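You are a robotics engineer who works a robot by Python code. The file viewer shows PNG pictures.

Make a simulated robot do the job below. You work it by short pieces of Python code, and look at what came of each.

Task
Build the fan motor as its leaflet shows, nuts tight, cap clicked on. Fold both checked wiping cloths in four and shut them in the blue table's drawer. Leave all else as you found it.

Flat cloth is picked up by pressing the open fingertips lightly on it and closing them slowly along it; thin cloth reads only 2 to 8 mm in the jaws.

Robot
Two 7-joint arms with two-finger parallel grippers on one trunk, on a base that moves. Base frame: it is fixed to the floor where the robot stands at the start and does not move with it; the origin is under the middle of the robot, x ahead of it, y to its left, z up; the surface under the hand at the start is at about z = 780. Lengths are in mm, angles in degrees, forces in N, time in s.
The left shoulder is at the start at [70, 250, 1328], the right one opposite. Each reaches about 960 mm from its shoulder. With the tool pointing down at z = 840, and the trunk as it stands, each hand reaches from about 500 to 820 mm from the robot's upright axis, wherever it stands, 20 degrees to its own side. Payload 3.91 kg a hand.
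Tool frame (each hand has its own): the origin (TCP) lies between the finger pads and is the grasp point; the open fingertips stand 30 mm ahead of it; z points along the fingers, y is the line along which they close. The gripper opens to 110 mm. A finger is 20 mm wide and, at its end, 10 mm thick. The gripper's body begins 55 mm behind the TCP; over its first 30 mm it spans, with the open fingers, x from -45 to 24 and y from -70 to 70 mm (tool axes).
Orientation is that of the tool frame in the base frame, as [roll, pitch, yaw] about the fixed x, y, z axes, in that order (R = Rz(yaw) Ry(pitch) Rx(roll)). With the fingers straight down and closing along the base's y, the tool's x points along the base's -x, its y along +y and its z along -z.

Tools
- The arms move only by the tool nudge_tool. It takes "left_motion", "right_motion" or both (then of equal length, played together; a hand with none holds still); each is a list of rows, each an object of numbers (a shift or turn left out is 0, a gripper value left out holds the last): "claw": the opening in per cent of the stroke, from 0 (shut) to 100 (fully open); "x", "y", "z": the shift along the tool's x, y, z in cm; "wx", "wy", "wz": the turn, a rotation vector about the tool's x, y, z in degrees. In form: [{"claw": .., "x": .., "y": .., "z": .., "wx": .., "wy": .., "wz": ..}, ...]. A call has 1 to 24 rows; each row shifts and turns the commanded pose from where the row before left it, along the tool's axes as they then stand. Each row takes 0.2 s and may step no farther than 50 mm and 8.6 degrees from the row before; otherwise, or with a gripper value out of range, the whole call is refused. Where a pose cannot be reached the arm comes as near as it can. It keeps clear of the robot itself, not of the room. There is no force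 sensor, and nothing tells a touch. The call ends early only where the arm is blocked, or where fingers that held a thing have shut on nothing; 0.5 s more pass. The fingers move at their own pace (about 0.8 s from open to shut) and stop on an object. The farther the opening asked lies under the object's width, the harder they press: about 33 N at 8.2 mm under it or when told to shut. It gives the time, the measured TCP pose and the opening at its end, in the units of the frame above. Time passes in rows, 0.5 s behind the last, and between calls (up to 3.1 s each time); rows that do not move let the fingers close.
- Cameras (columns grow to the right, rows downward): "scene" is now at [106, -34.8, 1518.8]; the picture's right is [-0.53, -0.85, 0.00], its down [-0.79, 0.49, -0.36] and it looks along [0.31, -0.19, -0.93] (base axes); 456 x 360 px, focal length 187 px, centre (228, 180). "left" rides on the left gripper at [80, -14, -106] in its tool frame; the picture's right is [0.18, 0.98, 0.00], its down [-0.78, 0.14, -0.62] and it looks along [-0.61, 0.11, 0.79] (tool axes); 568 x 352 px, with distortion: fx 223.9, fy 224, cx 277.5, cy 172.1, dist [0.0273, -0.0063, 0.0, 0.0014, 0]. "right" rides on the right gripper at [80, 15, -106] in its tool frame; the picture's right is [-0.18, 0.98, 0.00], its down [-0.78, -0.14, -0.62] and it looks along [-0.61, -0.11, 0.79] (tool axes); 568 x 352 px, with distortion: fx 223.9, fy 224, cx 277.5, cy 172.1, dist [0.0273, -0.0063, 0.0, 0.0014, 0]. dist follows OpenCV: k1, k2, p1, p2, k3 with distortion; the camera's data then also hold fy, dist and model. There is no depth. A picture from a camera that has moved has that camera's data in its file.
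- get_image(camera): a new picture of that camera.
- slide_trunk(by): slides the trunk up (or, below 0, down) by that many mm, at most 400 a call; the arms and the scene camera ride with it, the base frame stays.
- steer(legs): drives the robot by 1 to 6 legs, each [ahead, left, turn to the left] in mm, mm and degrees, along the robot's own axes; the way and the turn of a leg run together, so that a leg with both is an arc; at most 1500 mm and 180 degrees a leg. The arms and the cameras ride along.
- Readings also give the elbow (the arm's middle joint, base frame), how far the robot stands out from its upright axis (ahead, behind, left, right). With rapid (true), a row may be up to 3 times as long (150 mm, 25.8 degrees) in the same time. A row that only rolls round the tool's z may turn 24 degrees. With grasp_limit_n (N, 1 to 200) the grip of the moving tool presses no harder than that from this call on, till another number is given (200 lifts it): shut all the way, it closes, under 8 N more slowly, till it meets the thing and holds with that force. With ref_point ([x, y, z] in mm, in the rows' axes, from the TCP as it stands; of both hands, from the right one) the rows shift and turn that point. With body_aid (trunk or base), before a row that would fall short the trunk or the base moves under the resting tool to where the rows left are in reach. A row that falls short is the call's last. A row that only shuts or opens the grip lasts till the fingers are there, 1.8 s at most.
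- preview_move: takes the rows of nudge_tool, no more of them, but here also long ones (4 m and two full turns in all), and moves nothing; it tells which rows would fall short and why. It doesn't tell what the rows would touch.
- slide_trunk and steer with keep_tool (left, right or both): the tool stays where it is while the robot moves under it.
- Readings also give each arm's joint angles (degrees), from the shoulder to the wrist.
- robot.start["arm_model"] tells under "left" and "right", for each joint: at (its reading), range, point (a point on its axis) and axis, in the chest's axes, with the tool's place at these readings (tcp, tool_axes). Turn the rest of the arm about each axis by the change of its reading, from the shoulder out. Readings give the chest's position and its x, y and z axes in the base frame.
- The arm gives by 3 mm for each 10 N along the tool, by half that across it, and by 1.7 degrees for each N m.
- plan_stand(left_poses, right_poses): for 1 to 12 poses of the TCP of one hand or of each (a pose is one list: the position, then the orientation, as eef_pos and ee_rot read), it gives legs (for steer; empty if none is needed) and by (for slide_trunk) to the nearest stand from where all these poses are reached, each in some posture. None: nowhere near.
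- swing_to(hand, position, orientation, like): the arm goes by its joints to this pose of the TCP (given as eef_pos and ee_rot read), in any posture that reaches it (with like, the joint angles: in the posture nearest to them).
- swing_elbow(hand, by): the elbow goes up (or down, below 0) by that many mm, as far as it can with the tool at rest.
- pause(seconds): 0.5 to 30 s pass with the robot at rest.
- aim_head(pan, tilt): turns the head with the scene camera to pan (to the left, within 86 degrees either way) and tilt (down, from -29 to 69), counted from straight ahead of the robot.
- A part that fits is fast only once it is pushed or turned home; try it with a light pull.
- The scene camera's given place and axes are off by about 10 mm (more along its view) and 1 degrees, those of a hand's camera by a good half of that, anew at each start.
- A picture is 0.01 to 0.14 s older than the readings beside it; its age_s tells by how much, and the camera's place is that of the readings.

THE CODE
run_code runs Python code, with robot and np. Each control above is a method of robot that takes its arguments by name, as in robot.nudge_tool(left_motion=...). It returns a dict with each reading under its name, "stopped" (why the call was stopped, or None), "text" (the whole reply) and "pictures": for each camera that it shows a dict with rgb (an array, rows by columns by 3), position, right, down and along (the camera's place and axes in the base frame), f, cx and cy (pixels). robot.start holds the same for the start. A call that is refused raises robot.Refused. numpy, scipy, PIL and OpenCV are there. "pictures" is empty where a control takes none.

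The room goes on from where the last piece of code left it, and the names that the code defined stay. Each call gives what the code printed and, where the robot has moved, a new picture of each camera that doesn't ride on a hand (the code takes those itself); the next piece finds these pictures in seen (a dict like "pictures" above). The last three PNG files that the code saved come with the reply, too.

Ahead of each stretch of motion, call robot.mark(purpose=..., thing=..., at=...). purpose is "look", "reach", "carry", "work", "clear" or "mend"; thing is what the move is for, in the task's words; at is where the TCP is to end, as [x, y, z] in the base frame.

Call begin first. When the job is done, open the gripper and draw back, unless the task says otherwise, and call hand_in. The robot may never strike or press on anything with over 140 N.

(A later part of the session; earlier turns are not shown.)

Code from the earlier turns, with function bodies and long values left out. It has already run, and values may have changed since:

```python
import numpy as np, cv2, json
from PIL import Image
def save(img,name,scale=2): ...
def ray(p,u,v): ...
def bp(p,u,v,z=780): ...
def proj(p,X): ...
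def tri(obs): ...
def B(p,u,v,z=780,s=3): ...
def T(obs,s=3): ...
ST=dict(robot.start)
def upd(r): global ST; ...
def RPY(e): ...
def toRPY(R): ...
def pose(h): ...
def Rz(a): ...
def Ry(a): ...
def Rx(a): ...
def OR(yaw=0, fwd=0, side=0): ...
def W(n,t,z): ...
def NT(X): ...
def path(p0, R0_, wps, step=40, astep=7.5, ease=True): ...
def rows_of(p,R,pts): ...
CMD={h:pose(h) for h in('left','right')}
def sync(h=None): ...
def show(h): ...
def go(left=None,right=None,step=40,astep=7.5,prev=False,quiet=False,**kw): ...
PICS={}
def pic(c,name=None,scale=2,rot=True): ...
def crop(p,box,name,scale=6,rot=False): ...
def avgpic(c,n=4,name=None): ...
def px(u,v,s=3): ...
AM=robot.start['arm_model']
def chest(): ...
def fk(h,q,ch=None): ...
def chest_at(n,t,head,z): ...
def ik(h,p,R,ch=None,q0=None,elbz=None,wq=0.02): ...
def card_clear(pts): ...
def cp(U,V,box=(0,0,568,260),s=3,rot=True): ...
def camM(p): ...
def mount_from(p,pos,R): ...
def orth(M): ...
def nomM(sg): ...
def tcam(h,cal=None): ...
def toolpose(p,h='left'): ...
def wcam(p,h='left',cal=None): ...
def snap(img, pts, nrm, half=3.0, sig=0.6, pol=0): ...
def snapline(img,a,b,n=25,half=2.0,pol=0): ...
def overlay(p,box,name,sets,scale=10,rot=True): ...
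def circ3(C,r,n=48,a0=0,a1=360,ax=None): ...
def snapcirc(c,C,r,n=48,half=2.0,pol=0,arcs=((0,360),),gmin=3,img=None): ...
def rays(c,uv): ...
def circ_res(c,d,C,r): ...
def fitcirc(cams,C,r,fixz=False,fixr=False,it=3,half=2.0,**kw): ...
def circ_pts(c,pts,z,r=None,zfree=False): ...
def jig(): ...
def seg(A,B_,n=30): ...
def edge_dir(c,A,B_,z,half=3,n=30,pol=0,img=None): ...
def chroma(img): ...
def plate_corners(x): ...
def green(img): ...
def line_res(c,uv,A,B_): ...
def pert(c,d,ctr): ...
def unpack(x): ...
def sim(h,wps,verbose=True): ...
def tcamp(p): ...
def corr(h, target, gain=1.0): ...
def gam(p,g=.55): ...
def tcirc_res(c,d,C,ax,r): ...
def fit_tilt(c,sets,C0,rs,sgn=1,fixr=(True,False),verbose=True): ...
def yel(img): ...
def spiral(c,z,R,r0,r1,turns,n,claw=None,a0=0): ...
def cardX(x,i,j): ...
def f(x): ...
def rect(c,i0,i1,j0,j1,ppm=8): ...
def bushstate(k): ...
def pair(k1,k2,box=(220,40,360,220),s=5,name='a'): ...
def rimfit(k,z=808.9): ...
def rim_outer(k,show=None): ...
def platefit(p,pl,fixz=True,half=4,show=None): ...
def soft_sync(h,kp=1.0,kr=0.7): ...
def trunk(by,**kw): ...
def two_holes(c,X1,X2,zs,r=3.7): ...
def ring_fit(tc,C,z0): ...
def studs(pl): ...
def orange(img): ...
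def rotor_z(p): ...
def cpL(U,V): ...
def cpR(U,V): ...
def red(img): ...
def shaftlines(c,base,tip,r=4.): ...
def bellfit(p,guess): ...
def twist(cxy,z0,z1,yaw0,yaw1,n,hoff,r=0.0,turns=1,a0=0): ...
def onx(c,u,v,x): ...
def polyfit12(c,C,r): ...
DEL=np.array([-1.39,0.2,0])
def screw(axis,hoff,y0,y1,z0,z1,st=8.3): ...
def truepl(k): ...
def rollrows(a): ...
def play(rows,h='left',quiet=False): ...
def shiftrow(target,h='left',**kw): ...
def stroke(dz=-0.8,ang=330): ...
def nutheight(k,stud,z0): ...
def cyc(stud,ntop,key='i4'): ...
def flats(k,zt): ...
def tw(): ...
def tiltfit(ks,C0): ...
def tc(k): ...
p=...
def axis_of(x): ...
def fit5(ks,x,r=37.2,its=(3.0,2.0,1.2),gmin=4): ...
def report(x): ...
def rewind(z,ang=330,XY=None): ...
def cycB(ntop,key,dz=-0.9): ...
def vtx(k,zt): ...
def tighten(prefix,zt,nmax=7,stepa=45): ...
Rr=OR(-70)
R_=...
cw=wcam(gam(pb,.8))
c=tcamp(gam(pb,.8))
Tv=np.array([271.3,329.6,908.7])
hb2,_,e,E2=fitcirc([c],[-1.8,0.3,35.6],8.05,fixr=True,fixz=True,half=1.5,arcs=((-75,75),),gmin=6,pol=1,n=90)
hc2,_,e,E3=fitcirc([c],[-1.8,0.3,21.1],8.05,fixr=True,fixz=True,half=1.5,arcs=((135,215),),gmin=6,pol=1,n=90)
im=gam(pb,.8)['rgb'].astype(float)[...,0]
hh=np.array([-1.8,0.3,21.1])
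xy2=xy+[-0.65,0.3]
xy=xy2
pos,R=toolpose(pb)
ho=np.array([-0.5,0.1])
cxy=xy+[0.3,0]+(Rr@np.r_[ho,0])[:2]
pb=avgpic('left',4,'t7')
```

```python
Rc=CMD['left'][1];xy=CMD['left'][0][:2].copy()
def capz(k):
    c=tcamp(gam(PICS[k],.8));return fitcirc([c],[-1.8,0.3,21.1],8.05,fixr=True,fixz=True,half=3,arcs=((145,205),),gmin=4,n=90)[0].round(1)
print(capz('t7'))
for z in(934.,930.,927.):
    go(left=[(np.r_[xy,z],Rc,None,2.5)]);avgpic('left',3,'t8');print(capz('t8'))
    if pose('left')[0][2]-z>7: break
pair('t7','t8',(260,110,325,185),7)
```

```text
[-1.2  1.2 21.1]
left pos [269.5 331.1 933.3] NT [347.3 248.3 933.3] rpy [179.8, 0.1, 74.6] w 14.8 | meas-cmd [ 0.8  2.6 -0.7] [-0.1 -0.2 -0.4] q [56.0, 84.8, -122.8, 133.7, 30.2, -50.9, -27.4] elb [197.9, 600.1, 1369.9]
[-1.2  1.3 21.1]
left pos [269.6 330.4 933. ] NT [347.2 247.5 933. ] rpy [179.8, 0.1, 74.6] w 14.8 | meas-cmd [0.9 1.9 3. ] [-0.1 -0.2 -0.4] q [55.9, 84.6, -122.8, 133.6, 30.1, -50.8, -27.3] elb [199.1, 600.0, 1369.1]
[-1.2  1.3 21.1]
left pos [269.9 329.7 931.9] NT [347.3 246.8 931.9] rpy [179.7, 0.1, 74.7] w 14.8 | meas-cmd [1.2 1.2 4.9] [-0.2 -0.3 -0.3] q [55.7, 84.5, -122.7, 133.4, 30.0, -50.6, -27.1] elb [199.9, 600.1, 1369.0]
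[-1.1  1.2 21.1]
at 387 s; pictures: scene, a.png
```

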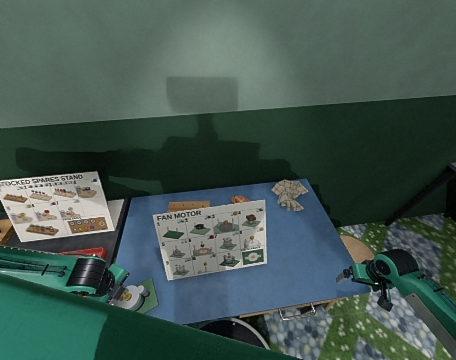

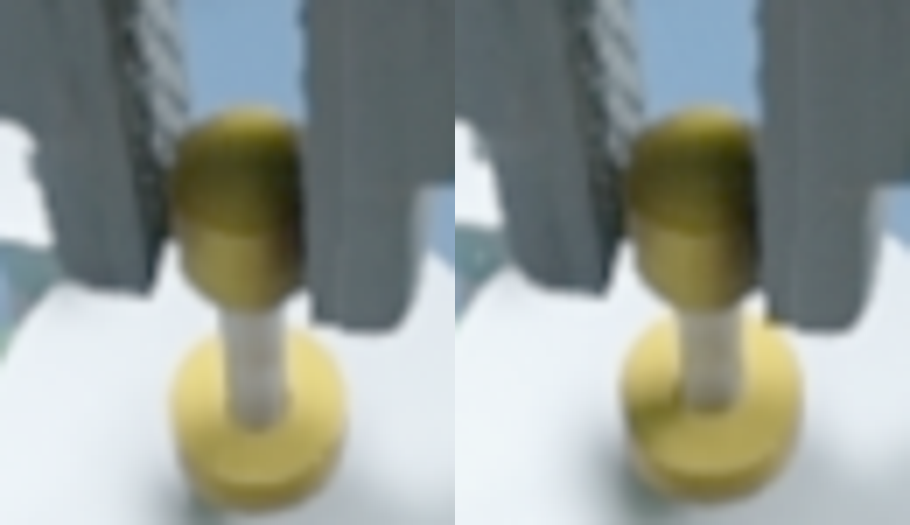

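```python
xy=xy+[0.3,-0.4]
go(left=[(np.r_[xy,923.5],Rc,None,2.5)]);avgpic('left',3,'t9');print(capz('t9'))
zc=pose('left')[0][2]
go(left=[(np.r_[xy,zc],Rc,None,4),(np.r_[xy,zc+2.2],Rc,None,2.5)]);avgpic('left',3,'t10');print(capz('t10'),truepl('t10'))
pair('t9','t10',(260,110,325,185),7)
```

```text
left pos [270.  329.  931.6] NT [347.2 246.1 931.6] rpy [179.7, 0.0, 74.7] w 14.8 | meas-cmd [1.  0.9 8.1] [-0.1 -0.3 -0.3] q [55.7, 84.2, -122.6, 133.4, 30.0, -50.9, -26.9] elb [200.8, 599.9, 1368.0]
[-1.8  0.6 21.1]
left pos [270.2 330.9 932.1] NT [347.9 247.9 932.1] rpy [179.8, 0.3, 74.6] w 14.8 | meas-cmd [ 1.2  2.8 -1.7] [-0.3 -0.1 -0.4] q [55.6, 84.7, -122.5, 133.6, 30.3, -50.7, -27.5] elb [199.0, 600.0, 1369.1]
plate [347.8 246.4 788.5] yaw -54.31 rms 0.11 [(0, 41), (1, 19), (2, 18), (3, 43)]
[-1.6  0.8 21.1] (array([270.67, 330.82, 788.46]), np.float64(-54.31))
at 389 s; pictures: scene, a.png
```

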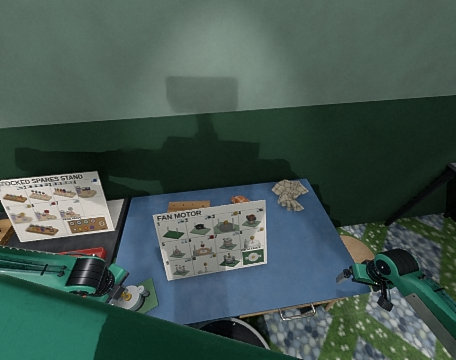

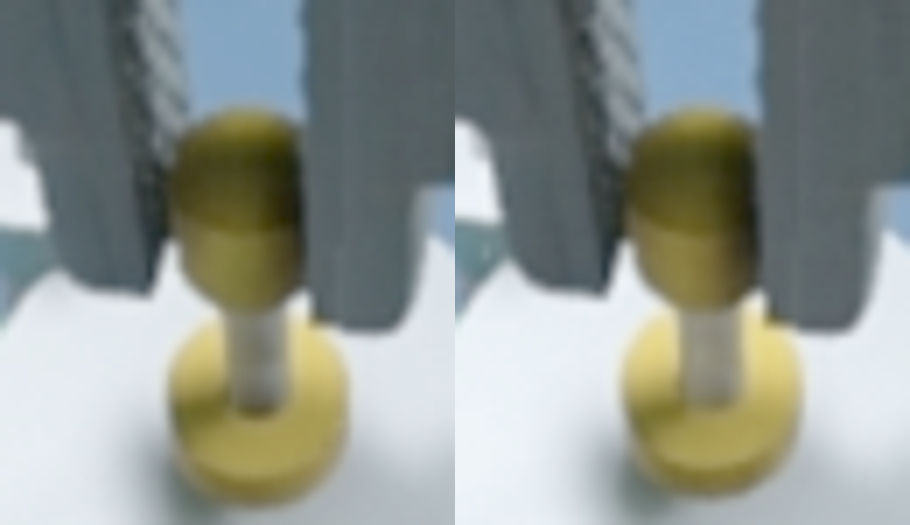

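```python
go(left=[(np.r_[xy,zc+3.1],Rc,None,2.5)]);avgpic('left',3,'t11');print(capz('t11'))
held=pose('left')[0][2]<zc+1.6;print(held)
if held:
    robot.mark(purpose='clear',thing='cap',at=[270.,330.,975.])
    go(left=[(np.r_[xy,zc],Rc,None),(np.r_[xy,zc],Rc,40),(np.r_[xy,zc+3],Rc,50),(np.r_[xy,975.],Rc,60,20.)])
    pb=avgpic('left',5,'t12');crop(gam(pb,.8),(210,10,370,190),'a',5,True)
    c_=tc('t12');overlay(gam(pb,.8),(255,70,325,165),'b',[proj(c_,circ3([270.9,330.9,866],11.4,24)),proj(c_,circ3([270.9,330.9,856],11.4,24)),proj(c_,circ3([270.65,330.9,911],8.05,24))],scale=10)
```

```text
left pos [269.8 331.  933. ] NT [347.6 248.1 933. ] rpy [179.9, 0.2, 74.7] w 14.8 | meas-cmd [ 0.8  2.9 -1.7] [-0.2 -0.  -0.3] q [55.7, 84.7, -122.4, 133.7, 30.4, -50.9, -27.5] elb [199.0, 600.0, 1369.1]
[-1.8  0.7 21.1]
True
left pos [269.5 331.  975.4] NT [347.3 248.2 975.4] rpy [180.0, 0.2, 74.7] w 59.8 | meas-cmd [0.5 2.9 0.4] [-0.2  0.1 -0.3] q [57.8, 90.7, -119.4, 139.3, 35.7, -54.5, -33.2] elb [167.0, 605.9, 1392.8]
at 391 s; pictures: scene, a.png, b.png
```

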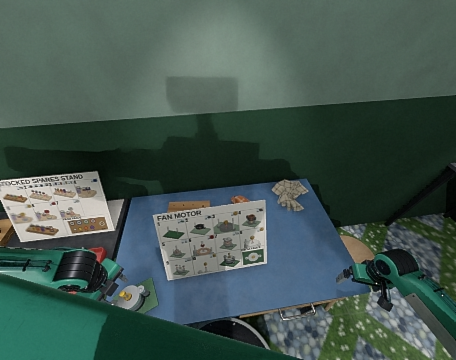

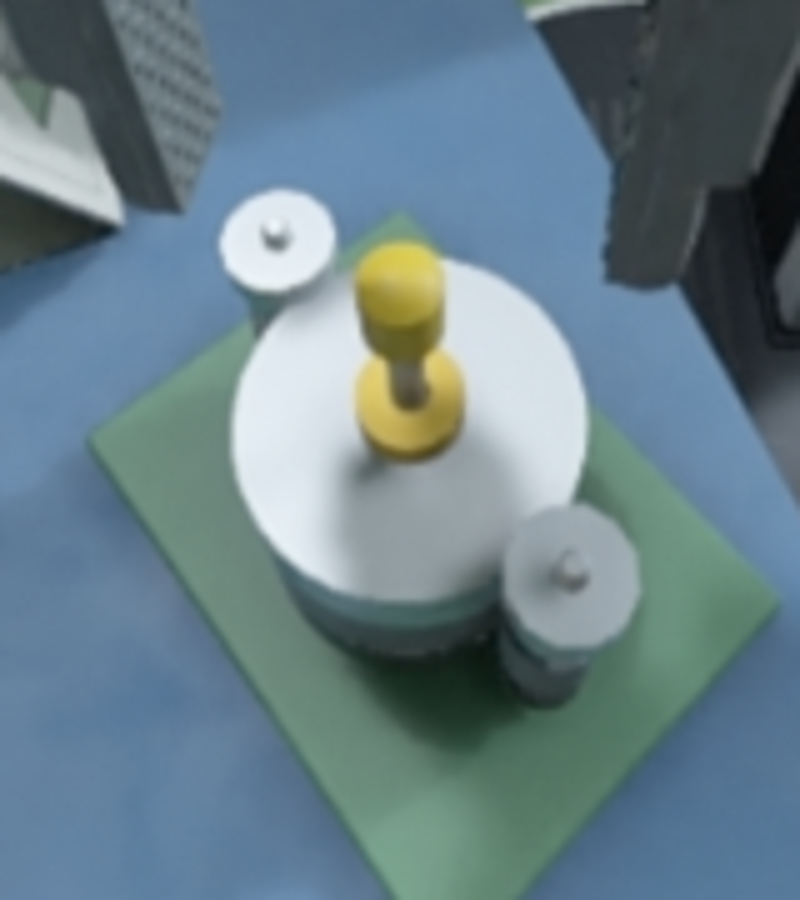

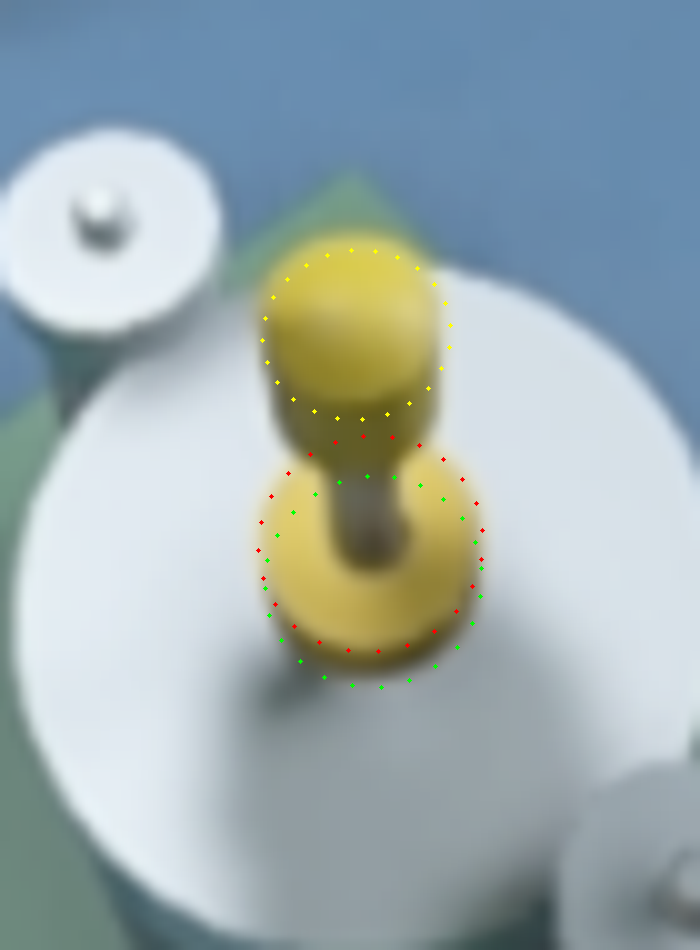

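```python
for k in('t8','t9','t10','t11','t12'):
    c_=tc(k);pos,R=toolpose(PICS[k]);im=c_['rgb'].astype(float);ch=(im[...,0]+im[...,1])/2-im[...,2]
    # directions in the world that face the camera
    a0=np.degrees(np.arctan2(R[1,0],R[0,0]))
    Cf,rf,e,_=fitcirc([c_],[270.9,330.9,856],11.4,fixz=True,fixr=True,half=2,arcs=((a0-70,a0+50),),n=100,gmin=3,img=ch,pol=-1)
    Cb,rb,e2,_=fitcirc([c_],[270.9,330.9,856],37.2,fixz=True,fixr=True,half=2,arcs=((a0-90,a0+25),),n=150,gmin=3,pol=-1)
    print(k,pos[2].round(1),'flange foot - bell centre, tool axes',(R.T@(Cf-Cb)).round(2)[:2],round(e,2),round(e2,2))
c_=tc('t12');pos,R=toolpose(PICS['t12']);a0=np.degrees(np.arctan2(R[1,0],R[0,0]))
for z in(909,911,913): print(z,fitcirc([c_],bp(c_,*cp(352,317,(255,70,325,165),10),z),8.05,fixz=True,half=1.5,gmin=2)[:3])
p,R_=toolpose(PICS['t10']);print('held cap top',p+R_@(np.array([-1.7,0.3,21.1])-DEL))
ps=avgpic('scene',4,'sc5');save(ps['rgb'],'a.png',3)
```

```text
Traceback (most recent call last):
  File "code199", line 5, in <module>
    Cf,rf,e,_=fitcirc([c_],[270.9,330.9,856],11.4,fixz=True,fixr=True,half=2,arcs=((a0-70,a0+50),),n=100,gmin=3,img=ch,pol=-1)
              ~~~~~~~^^^^^^^^^^^^^^^^^^^^^^^^^^^^^^^^^^^^^^^^^^^^^^^^^^^^^^^^^^^^^^^^^^^^^^^^^^^^^^^^^^^^^^^^^^^^^^^^^^^^^^^^^
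  File "code21", line 31, in fitcirc
    E=[snapcirc(c,C,r,half=half if k==0 else min(half,1.2),**kw) for c in cams]
       ~~~~~~~~^^^^^^^^^^^^^^^^^^^^^^^^^^^^^^^^^^^^^^^^^^^^^^^^^
  File "code21", line 19, in snapcirc
    e,g=snap(c['rgb'] if img is None else img,q[ok],nr[ok],half,pol=pol);out.append(e[g>gmin])
        ~~~~^^^^^^^^^^^^^^^^^^^^^^^^^^^^^^^^^^^^^^^^^^^^^^^^^^^^^^^^^^^^
  File "code19", line 7, in snap
    V=np.stack([map_coordinates(J,[xy[...,1],xy[...,0]],order=3,mode='nearest') for J in I],-1)
                ~~~~~~~~~~~~~~~^^^^^^^^^^^^^^^^^^^^^^^^^^^^^^^^^^^^^^^^^^^^^^^^
RuntimeError: invalid shape for coordinate array
at 391 s; pictures: none, as the robot has not moved
```

```python
for k in('t8','t9','t10','t11','t12'):
    c_=tc(k);pos,R=toolpose(PICS[k]);im=c_['rgb'].astype(float);ch=(im[...,0]+im[...,1])/2-im[...,2]
    a0=np.degrees(np.arctan2(R[1,0],R[0,0]))
    Cf,rf,e,_=fitcirc([c_],[270.9,330.9,856],11.4,fixz=True,fixr=True,half=2,arcs=((a0-50,a0+70),),n=100,gmin=3,pol=1)
    Cb,rb,e2,_=fitcirc([c_],[270.9,330.9,856],37.2,fixz=True,fixr=True,half=2,arcs=((a0-25,a0+90),),n=150,gmin=3,pol=-1)
    print(k,pos[2].round(1),'flange foot - bell centre, tool axes',(R.T@(Cf-Cb)).round(2)[:2],round(e,2),round(e2,2))
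c_=tc('t12');pos,R=toolpose(PICS['t12']);a0=np.degrees(np.arctan2(R[1,0],R[0,0]))
for z in(909,911,913): print(z,fitcirc([c_],bp(c_,*cp(352,317,(255,70,325,165),10),z),8.05,fixz=True,half=1.5,gmin=2)[:3])
p,R_=toolpose(PICS['t10']);print('held cap top',p+R_@(np.array([-1.7,0.3,21.1])-DEL))
ps=avgpic('scene',4,'sc5');save(ps['rgb'],'a.png',3)
```

```text
t8 931.8 flange foot - bell centre, tool axes [-0.22 -0.2 ] 0.31 0.25
t9 931.4 flange foot - bell centre, tool axes [-0.14 -0.14] 0.25 0.16
t10 932.0 flange foot - bell centre, tool axes [-0.12 -0.24] 0.21 0.12
t11 932.7 flange foot - bell centre, tool axes [-0.01 -0.07] 0.3 0.19
t12 975.2 flange foot - bell centre, tool axes [-0.3  -0.09] 0.21 0.24
909 (array([271.07559708, 328.17047832, 909.        ]), np.float64(8.093040877217945), 0.2968098481719077)
911 (array([271.05892481, 329.22494632, 911.        ]), np.float64(8.00390584257247), 0.2972070079638396)
913 (array([271.04533922, 330.28750328, 913.        ]), np.float64(7.9105022775563585), 0.29720625968721665)
held cap top [269.92442045 330.60685702 910.88060367]
at 391 s; pictures: a.png
```

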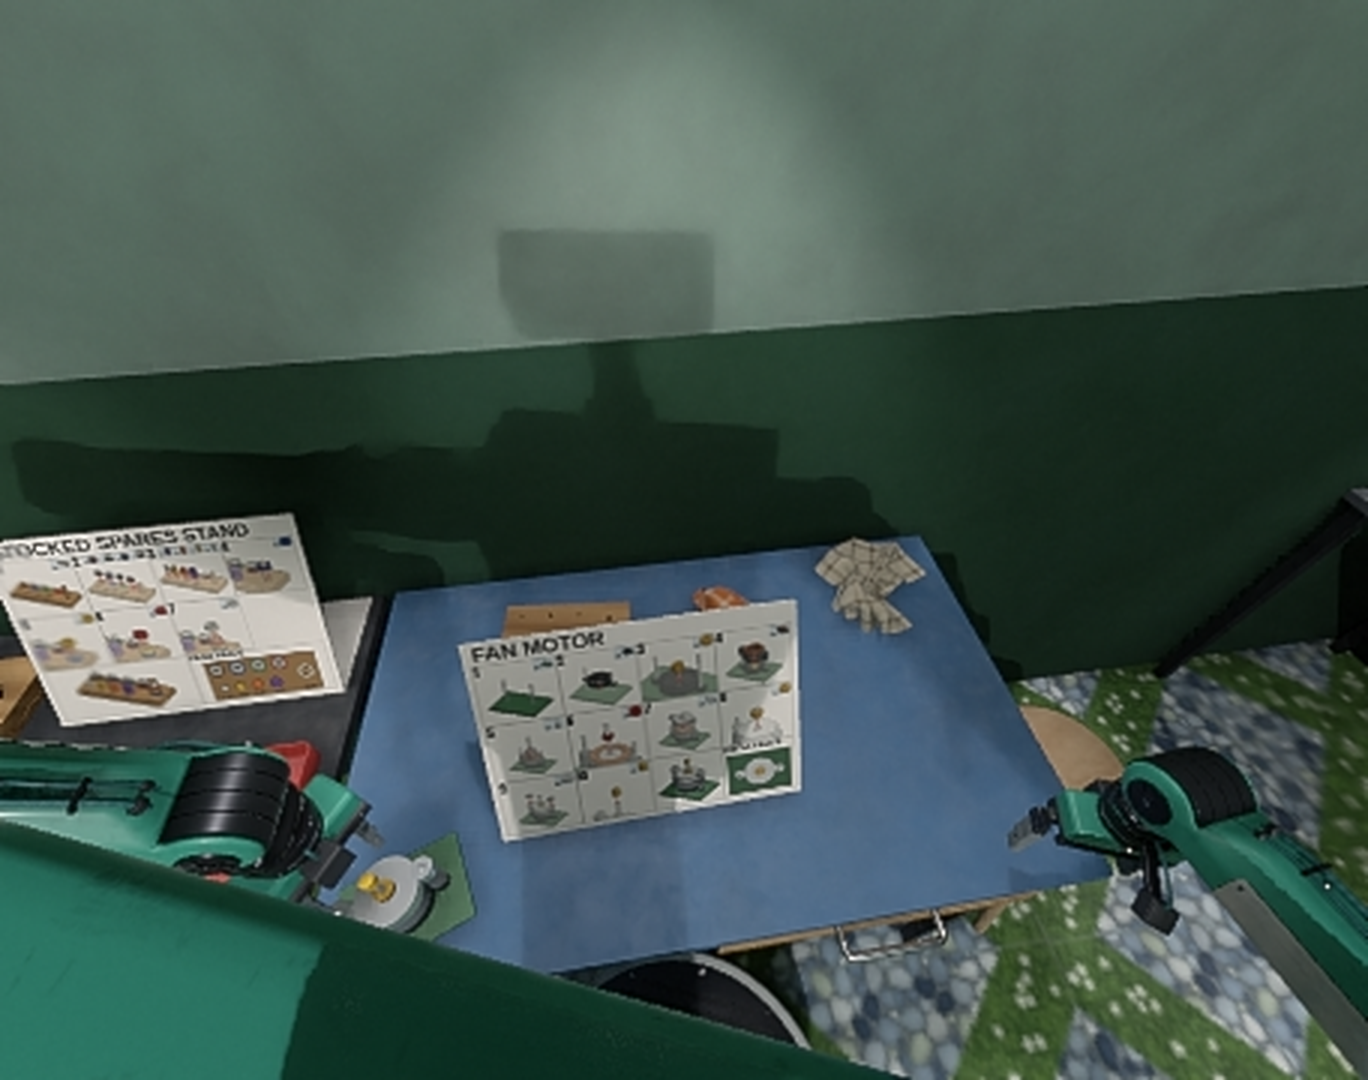

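```python
robot.mark(purpose='work',thing='cap',at=[270.5,330.5,943.])
xy=np.array([270.7,330.3])-[0.8,2.7]
go(left=[(np.r_[xy,970.],Rc,0),(np.r_[xy,950.],Rc,0,5.)])
for z in(944.,942.,940.,938.,936.,934.5):
    go(left=[(np.r_[xy,z],Rc,None,3.)])
    if pose('left')[0][2]-z>9: break
pb=avgpic('left',3,'t13');crop(gam(pb,.8),(250,100,330,185),'a',8,True)
```

```text
left pos [271.  330.4 949.6] NT [348.6 247.2 949.6] rpy [-179.8, 0.3, 74.7] w 0.0 | meas-cmd [ 1.1  2.8 -0.4] [-0.2  0.3 -0.3] q [55.7, 86.9, -120.2, 135.8, 33.1, -52.5, -30.1] elb [187.2, 602.8, 1377.9]
left pos [270.6 330.6 947.5] NT [348.2 247.5 947.5] rpy [-179.9, 0.2, 74.6] w 0.0 | meas-cmd [0.7 3.  3.5] [-0.2  0.1 -0.4] q [55.4, 86.6, -120.2, 135.4, 32.7, -52.3, -29.8] elb [188.8, 603.0, 1377.0]
left pos [270.5 330.4 947.4] NT [348.1 247.3 947.4] rpy [-179.9, 0.1, 74.7] w 0.0 | meas-cmd [0.6 2.8 5.4] [-0.1  0.1 -0.3] q [55.4, 86.5, -120.2, 135.5, 32.6, -52.4, -29.7] elb [188.8, 603.0, 1377.0]
left pos [270.4 330.2 947.4] NT [347.9 247.1 947.4] rpy [-180.0, -0.2, 74.6] w 0.0 | meas-cmd [0.5 2.6 7.4] [ 0.2 -0.1 -0.4] q [55.3, 86.4, -120.2, 135.5, 32.3, -52.6, -29.4] elb [190.0, 601.9, 1375.9]
left pos [270.4 330.2 947.4] NT [347.9 247.1 947.4] rpy [-180.0, -0.2, 74.6] w 0.0 | meas-cmd [0.5 2.6 9.4] [ 0.2 -0.1 -0.4] q [55.3, 86.4, -120.1, 135.4, 32.3, -52.5, -29.5] elb [190.0, 601.9, 1375.9]
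at 394 s; pictures: scene, a.png
```

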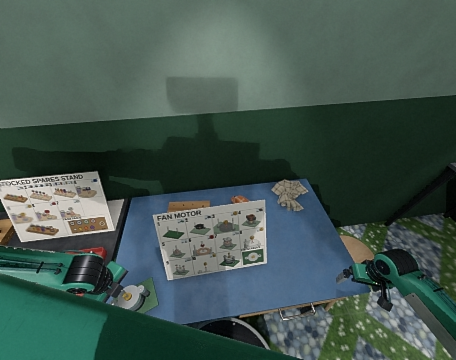

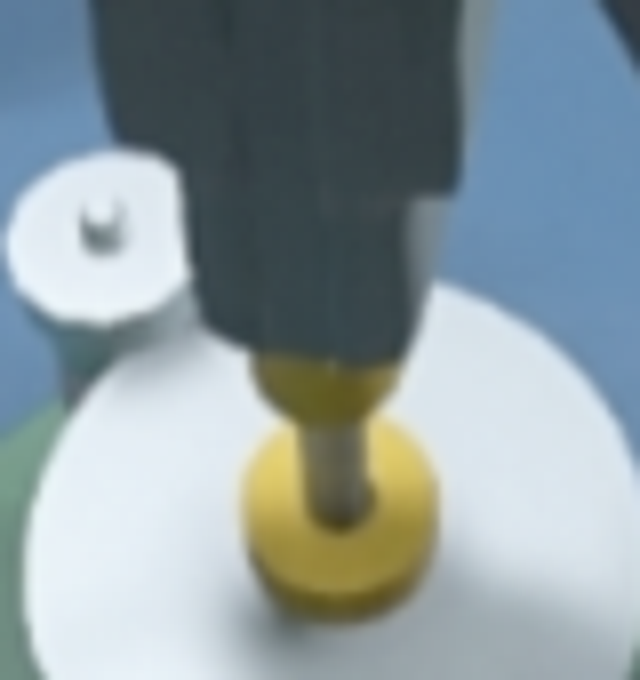

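```python
for k in('t5','t7','t8','t9','t10','t11','t12','t13'):
    c_=tc(k);pos,R=toolpose(PICS[k]);a0=np.degrees(np.arctan2(R[1,0],R[0,0]))
    Cb,rb,e2,_=fitcirc([c_],[270.9,330.9,856],37.2,fixz=True,fixr=True,half=2,arcs=((a0-25,a0+90),),n=150,gmin=3,pol=-1)
    zg={'t12':899.,'t13':899.}.get(k,pos[2]-35.6)
    g0=np.r_[270.6,330.4,zg] if k in('t12','t13') else pos+R@(np.array([-1.9,0.4,35.6])-DEL)
    Cm,rm,e,E=fitcirc([c_],g0,8.05,fixz=True,fixr=True,half=2,arcs=((a0-50,a0+75),),n=100,gmin=4,pol=1)
    d=Cm-c_['position'];hd=d[:2]/np.linalg.norm(d[:2]);s=((Cb-c_['position'])[:2]@hd)/np.linalg.norm(d[:2])
    print(k,'TCP',pos.round(1),'bell',Cb[:2].round(2),'rim',Cm.round(1),round(e,2),'rim height if on bell axis %.1f'%(c_['position']+s*d)[2])
c_=tc('t13');overlay(gam(PICS['t13'],.8),(265,105,315,165),'a',[proj(c_,circ3(Cm,8.05,24)),E[0],proj(c_,circ3([270.9,330.9,866],11.4,24))],scale=14)
```

```text
t5 TCP [270.6 330.8 943.7] bell [271.2  330.26] rim [270.9 330.3 908.1] 0.28 rim height if on bell axis 907.7
t7 TCP [270.1 331.7 939.2] bell [271.25 330.28] rim [270.3 331.  903.6] 0.31 rim height if on bell axis 902.4
t8 TCP [269.8 330.2 931.8] bell [271.17 330.44] rim [270.1 329.4 896.2] 0.28 rim height if on bell axis 897.9
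t9 TCP [270.  329.3 931.4] bell [271.18 330.42] rim [270.2 328.6 895.8] 0.3 rim height if on bell axis 898.7
t10 TCP [269.9 331.  932. ] bell [270.99 330.15] rim [270.  330.1 896.4] 0.29 rim height if on bell axis 896.5
t11 TCP [269.7 331.1 932.7] bell [271.11 330.23] rim [269.9 330.1 897.1] 0.26 rim height if on bell axis 897.2
t12 TCP [269.4 331.5 975.2] bell [271.28 330.28] rim [271.1 330.5 899. ] 0.33 rim height if on bell axis 898.6
t13 TCP [270.3 330.  947.2] bell [271.1  330.19] rim [270.8 330.1 899. ] 0.25 rim height if on bell axis 899.2
at 394 s; pictures: a.png
```

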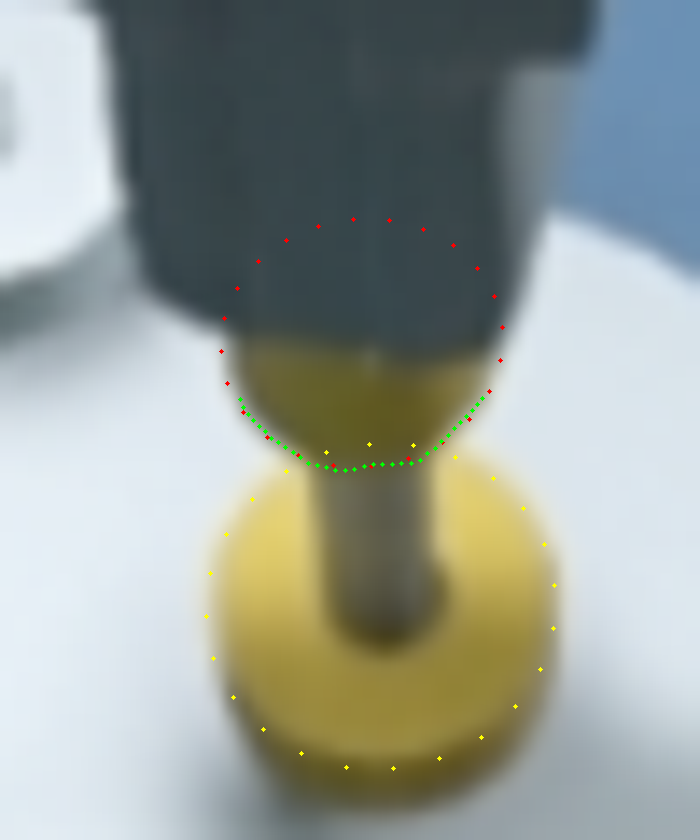

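```python
robot.mark(purpose='mend',thing='cap',at=[270.8,330.3,931.])
xy=np.array([270.9,330.2])-[0.8,2.7]
go(left=[(np.r_[xy,950.],Rc,None,6.),(np.r_[xy,951.],Rc,28)],quiet=True)
go(left=[(np.r_[xy,933.],Rc,None,6.)])
pb=avgpic('left',6,'u0');c=tcamp(gam(pb,.8))
obs=[];
for k in('t12','u0'):
    c_=tc(k);pos,R=toolpose(PICS[k])
    C,r,e,_=fitcirc([c_],[271,330.3,913],8.05,fixz=True,half=2.5,gmin=2);obs.append(c_);print(k,C,r,e)
print('both',fitcirc(obs,C,8.05,half=1.5,gmin=2)[:3])
pair('t10','u0',(255,110,325,185),7)
```

```text
left pos [270.9 330.8 932.8] NT [348.6 247.6 932.8] rpy [-179.8, 0.0, 74.7] w 28.0 | meas-cmd [ 0.8  3.3 -0.2] [ 0.1  0.2 -0.3] q [53.8, 84.6, -120.1, 133.5, 31.1, -51.5, -28.0] elb [199.0, 600.0, 1368.0]
t12 [271.04584803 330.293169   913.        ] 7.9129761846480555 0.2893794850068964
u0 [270.75650364 330.86095923 913.        ] 7.682874125572426 0.26508970141303256
both (array([270.85032477, 328.25469646, 909.18769831]), np.float64(7.994004098696484), 0.32667816395812976)
at 396 s; pictures: scene, a.png
```

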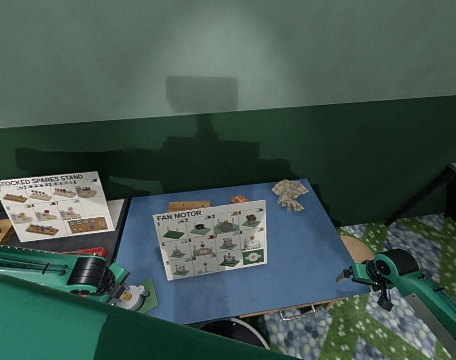

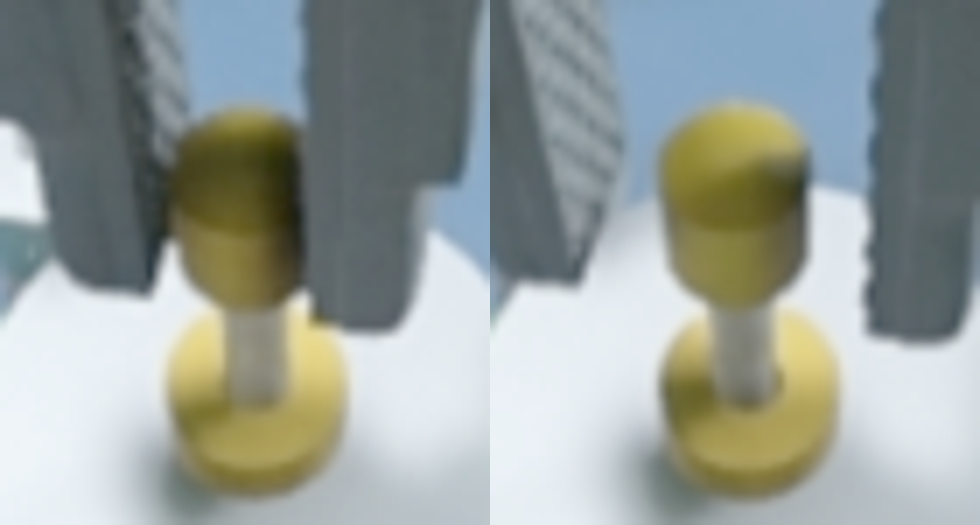

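```python
go(left=[(np.r_[xy,933.],Rc,0)])
avgpic('left',4,'u1');print(capz('u1'),capz('t10'))
ho=np.array([-0.3,0.1]);cxy=xy+(Rc@np.r_[ho,0])[:2]
go(left=twist(cxy,932.,927.,-105,-80,8,ho,r=0.0))
avgpic('left',4,'u2');print(capz('u2'))
go(left=twist(cxy,926.5,924.5,-80,-105,6,ho,r=0.0))
avgpic('left',4,'u3');print(capz('u3'))
pair('u1','u3',(255,110,325,185),7)
```

```text
left pos [270.6 330.8 932.5] NT [348.3 247.7 932.5] rpy [179.9, -0.2, 74.6] w 14.8 | meas-cmd [ 0.5  3.3 -0.5] [ 0.2 -0.1 -0.4] q [53.6, 84.6, -120.2, 133.6, 30.2, -51.5, -27.4] elb [199.0, 600.0, 1368.0]
[-1.9  1.1 21.1] [-1.6  0.8 21.1]
left pos [271.  329.9 932.4] NT [348.4 246.7 932.4] rpy [-179.9, 0.0, 99.8] w 14.8 | meas-cmd [1.  2.4 5.4] [-0.   0.1 -0.2] q [56.0, 84.3, -122.6, 133.4, 30.9, -51.1, -2.4] elb [201.2, 600.2, 1368.1]
[-2.4  0.4 21.1]
left pos [271.1 329.7 932.2] NT [348.5 246.5 932.2] rpy [179.8, -0.2, 74.8] w 14.8 | meas-cmd [1.  2.2 7.7] [ 0.1 -0.2 -0.2] q [56.7, 84.1, -123.4, 133.4, 30.1, -51.3, -26.7] elb [202.9, 598.9, 1368.1]
[-2.   1.2 21.1]
at 400 s; pictures: scene, a.png
```

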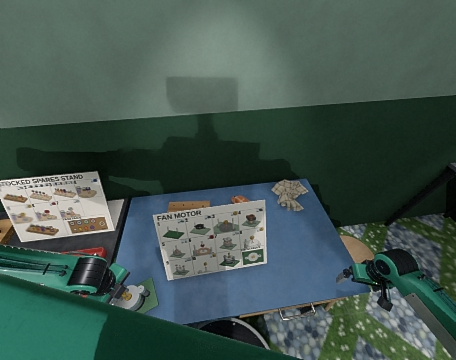

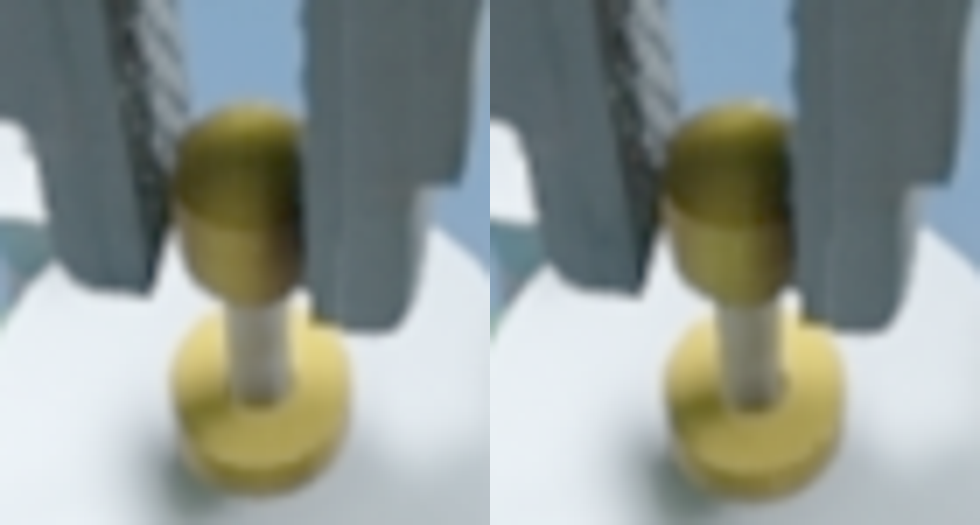

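```python
robot.mark(purpose='work',thing='cap',at=[270.8,330.3,932.])
Rc=CMD['left'][1];xy=CMD['left'][0][:2].copy()
def bushrel(k):
    c_=tc(k);pos,R=toolpose(PICS[k]);a0=np.degrees(np.arctan2(R[1,0],R[0,0]))
    Cf,rf,e,_=fitcirc([c_],[270.9,330.9,856],11.4,fixz=True,fixr=True,half=2.5,arcs=((a0-50,a0+70),),n=100,gmin=3,pol=1)
    Cb,rb,e2,_=fitcirc([c_],[270.9,330.9,856],37.2,fixz=True,fixr=True,half=2,arcs=((a0-25,a0+90),),n=150,gmin=3,pol=-1)
    return (R.T@(Cf-Cb)).round(2)[:2]
print(bushrel('u3'))
for i,z in enumerate((934.5,936.,937.)):
    go(left=[(np.r_[xy,z],Rc,None,4.)]);k='u%d'%(4+i);avgpic('left',4,k);print(capz(k),bushrel(k))
    if pose('left')[0][2]-z<-2.6 or bushrel(k)[0]<-0.8: break
pair('u3',k,(255,100,325,185),7)
```

```text
[-0.04 -0.18]
left pos [271.5 330.4 932.7] NT [349.1 247.  932.7] rpy [179.9, -0.2, 74.7] w 14.8 | meas-cmd [ 1.4  2.9 -1.8] [ 0.2 -0.1 -0.3] q [56.6, 84.3, -123.2, 133.7, 30.4, -51.4, -27.1] elb [202.1, 600.1, 1368.0]
[-2.   1.2 21.1] [-0.22 -0.51]
left pos [271.5 330.6 933.5] NT [349.1 247.2 933.5] rpy [179.9, -0.1, 74.7] w 14.8 | meas-cmd [ 1.4  3.1 -2.5] [ 0.1 -0.1 -0.3] q [56.7, 84.5, -123.2, 133.7, 30.5, -51.4, -27.3] elb [200.9, 600.0, 1368.8]
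[-2.   1.3 21.1] [-0.4  -0.52]
left pos [271.5 331.1 933.6] NT [349.2 247.7 933.6] rpy [179.9, -0.1, 74.7] w 14.8 | meas-cmd [ 1.4  3.6 -3.4] [ 0.1 -0.1 -0.3] q [56.7, 84.6, -123.2, 133.7, 30.5, -51.3, -27.3] elb [200.0, 599.7, 1368.8]
[-2.   1.4 21.1] [-0.16 -0.22]
at 402 s; pictures: scene, a.png
```

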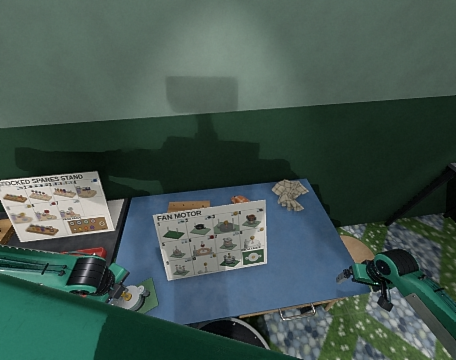

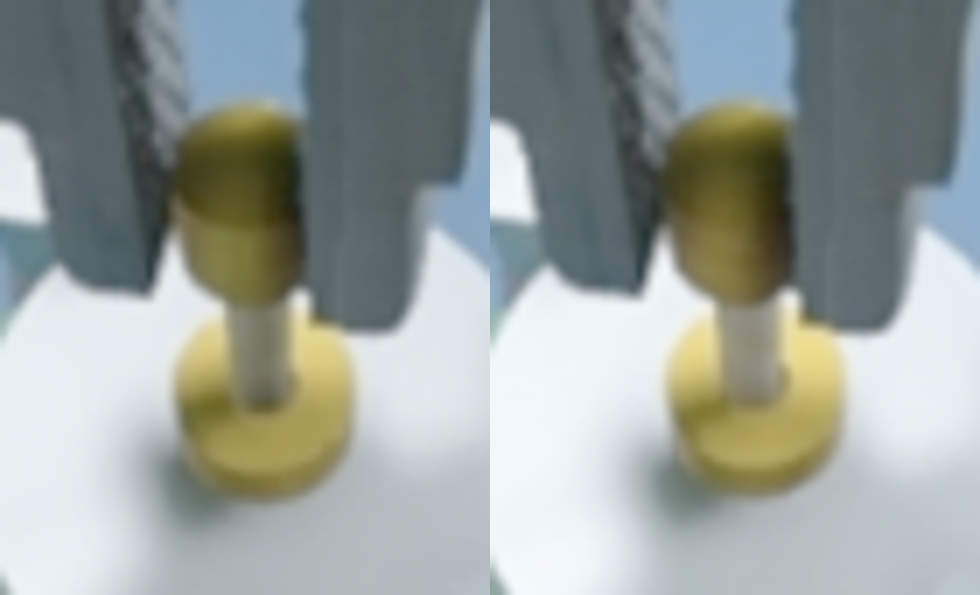

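```python
go(left=[(np.r_[xy,928.],Rc,None,5.)])
robot.mark(purpose='clear',thing='cap',at=[270.,330.,975.])
play([{'z':-0.4},{'claw':45/1.1}],quiet=True)
go(left=[(np.r_[xy,976.],Rc,None,25.)])
pb=avgpic('left',4,'u8');print(bushrel('u8'),truepl('u8'))
for k in('t12','u8'):
    c_=tc(k);print(k,fitcirc([c_],[271,330.3,913],8.05,fixz=True,half=2.5,gmin=2)[:3])
pair('t12','u8',(230,30,350,180),4)
print(ST['robot x, y, heading'],ST['stands out'],NT(np.r_[ST['robot x, y, heading'][:2],0]))
Image.fromarray(np.vstack([np.hstack([PICS[k]['rgb'] for k in('over1','over2')]),np.hstack([PICS[k]['rgb'] for k in('r1','s1')])])).resize((1704,1056),Image.BICUBIC).save('b.png')
```

```text
left pos [271.2 330.  932.3] NT [348.7 246.7 932.3] rpy [179.9, -0.3, 74.7] w 14.8 | meas-cmd [1.1 2.5 4.3] [ 0.3 -0.2 -0.3] q [56.3, 84.0, -123.1, 133.4, 30.2, -51.4, -26.8] elb [203.0, 599.0, 1368.1]
left pos [270.6 330.1 975.8] NT [348.1 247.  975.8] rpy [179.9, 0.0, 74.6] w 44.8 | meas-cmd [ 0.5  2.6 -0.2] [-0.  -0.1 -0.4] q [58.6, 90.4, -120.1, 139.3, 35.5, -54.8, -32.9] elb [168.0, 606.0, 1393.0]
plate [348.4 246.2 788.5] yaw -54.24 rms 0.19 [(0, 40), (1, 25), (2, 25), (3, 43)]
[-0.29 -0.22] (array([271.29, 330.8 , 788.47]), np.float64(-54.24))
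t12 (array([271.04584803, 330.293169  , 913.        ]), np.float64(7.9129761846480555), 0.2893794850068964)
u8 (array([271.1193493 , 330.10305194, 913.        ]), np.float64(7.954723692133005), 0.3139348092978078)
[32.3, -34.7, -5.1] [460.0, 290.0, 720.0, 630.0] [ 22. -42.   0.]
at 404 s; pictures: scene, a.png, b.png
```

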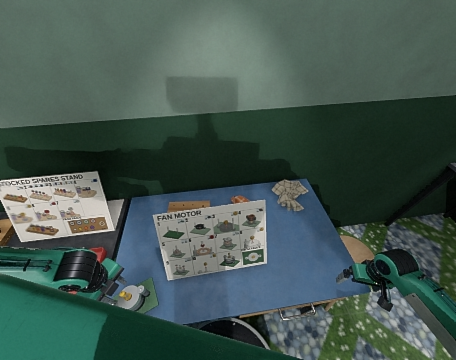

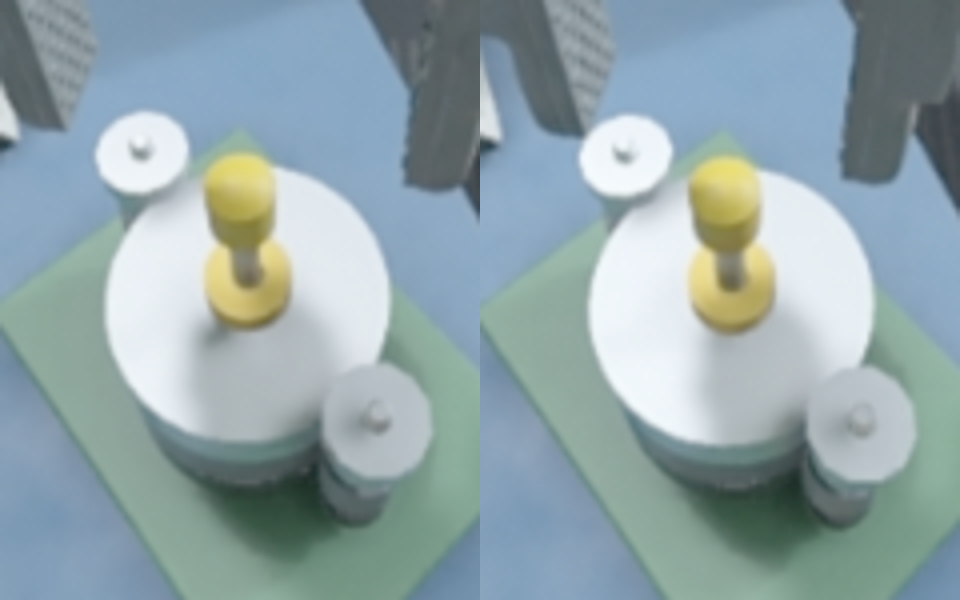

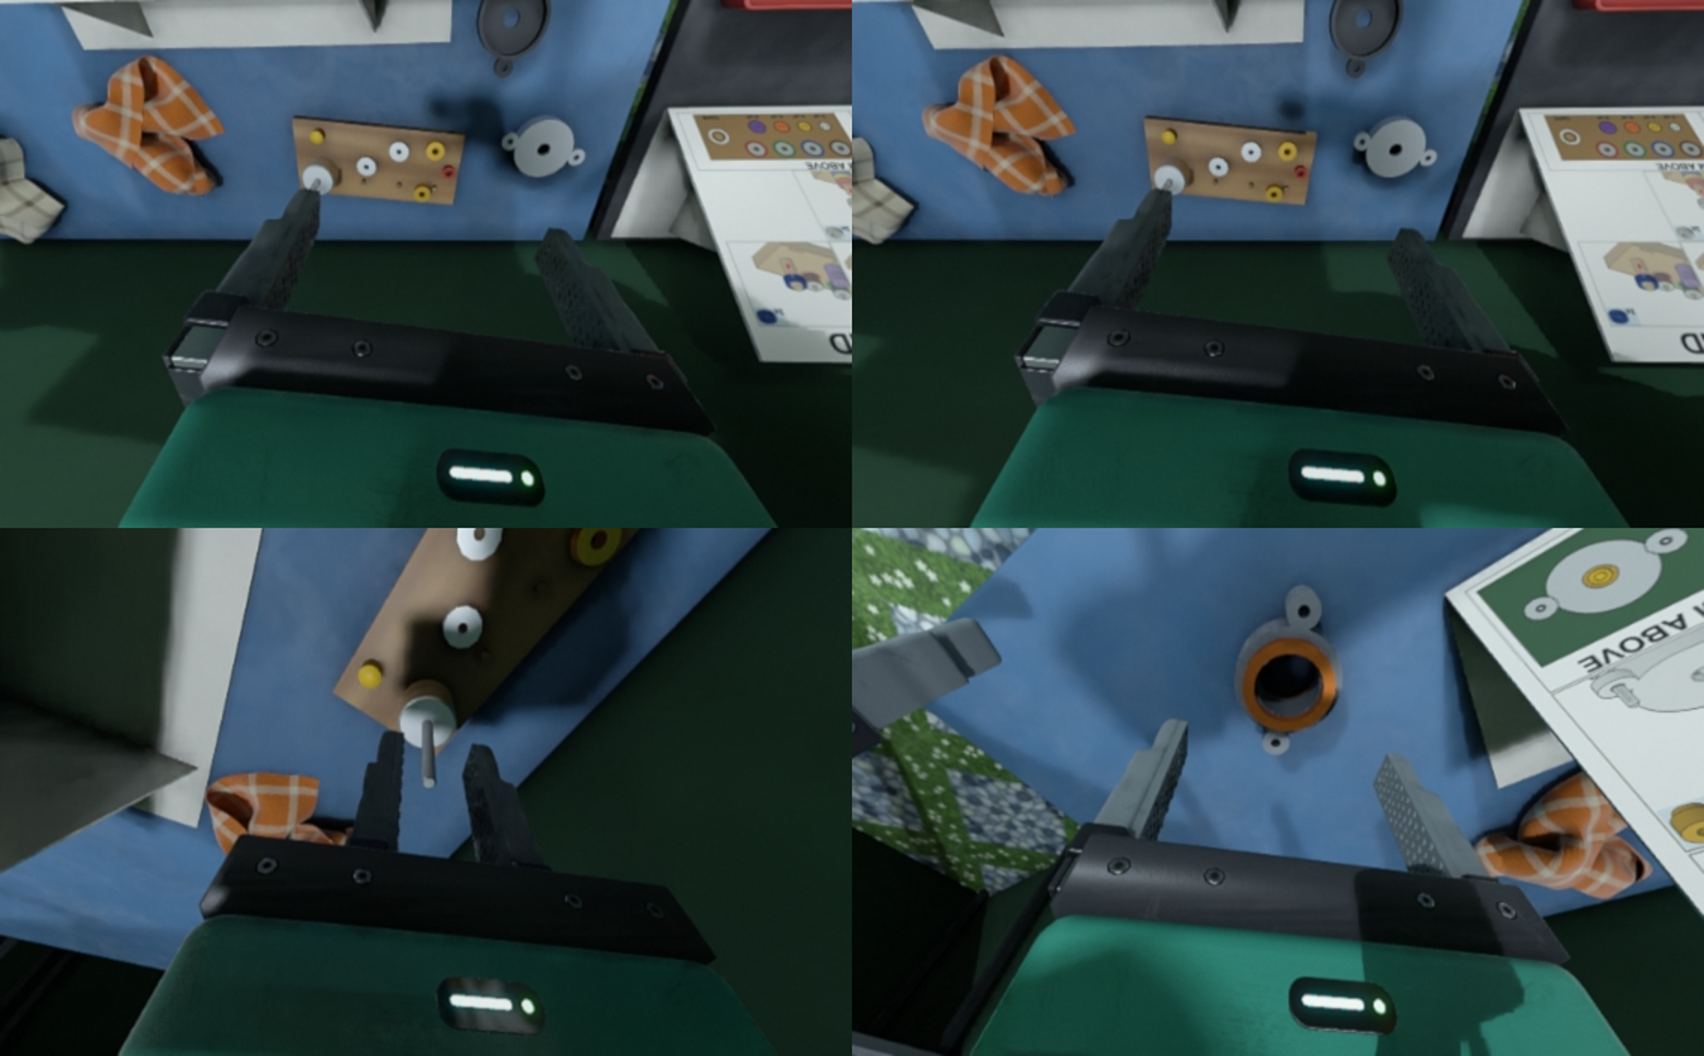

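```python
p0=robot.start['pictures']['scene'] if 'pictures' in robot.start and 'scene' in robot.start['pictures'] else None
ims=[p0['rgb']]+[PICS[k]['rgb'] for k in('sc1','sc2','sc3')]
Image.fromarray(np.vstack([np.hstack(ims[:2]),np.hstack(ims[2:])])).resize((1596,1260),Image.BICUBIC).save('a.png')
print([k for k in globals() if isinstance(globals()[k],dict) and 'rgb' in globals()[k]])
show('right');print(ST['head pan, tilt']);print(AM['right']['range'])
```

```text
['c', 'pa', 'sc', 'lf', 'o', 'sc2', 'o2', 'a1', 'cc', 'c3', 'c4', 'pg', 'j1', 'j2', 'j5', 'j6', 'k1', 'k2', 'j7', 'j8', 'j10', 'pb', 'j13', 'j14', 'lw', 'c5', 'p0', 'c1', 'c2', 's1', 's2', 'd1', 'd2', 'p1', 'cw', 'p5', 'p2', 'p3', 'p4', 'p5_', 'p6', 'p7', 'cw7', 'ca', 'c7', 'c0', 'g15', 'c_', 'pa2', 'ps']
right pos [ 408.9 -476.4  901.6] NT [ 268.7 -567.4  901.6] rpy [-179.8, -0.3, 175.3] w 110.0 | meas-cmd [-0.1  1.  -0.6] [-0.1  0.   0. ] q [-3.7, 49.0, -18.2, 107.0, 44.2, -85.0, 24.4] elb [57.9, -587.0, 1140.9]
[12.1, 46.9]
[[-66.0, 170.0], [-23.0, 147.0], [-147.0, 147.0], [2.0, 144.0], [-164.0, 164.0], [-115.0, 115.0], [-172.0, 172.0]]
at 404 s; pictures: a.png
```

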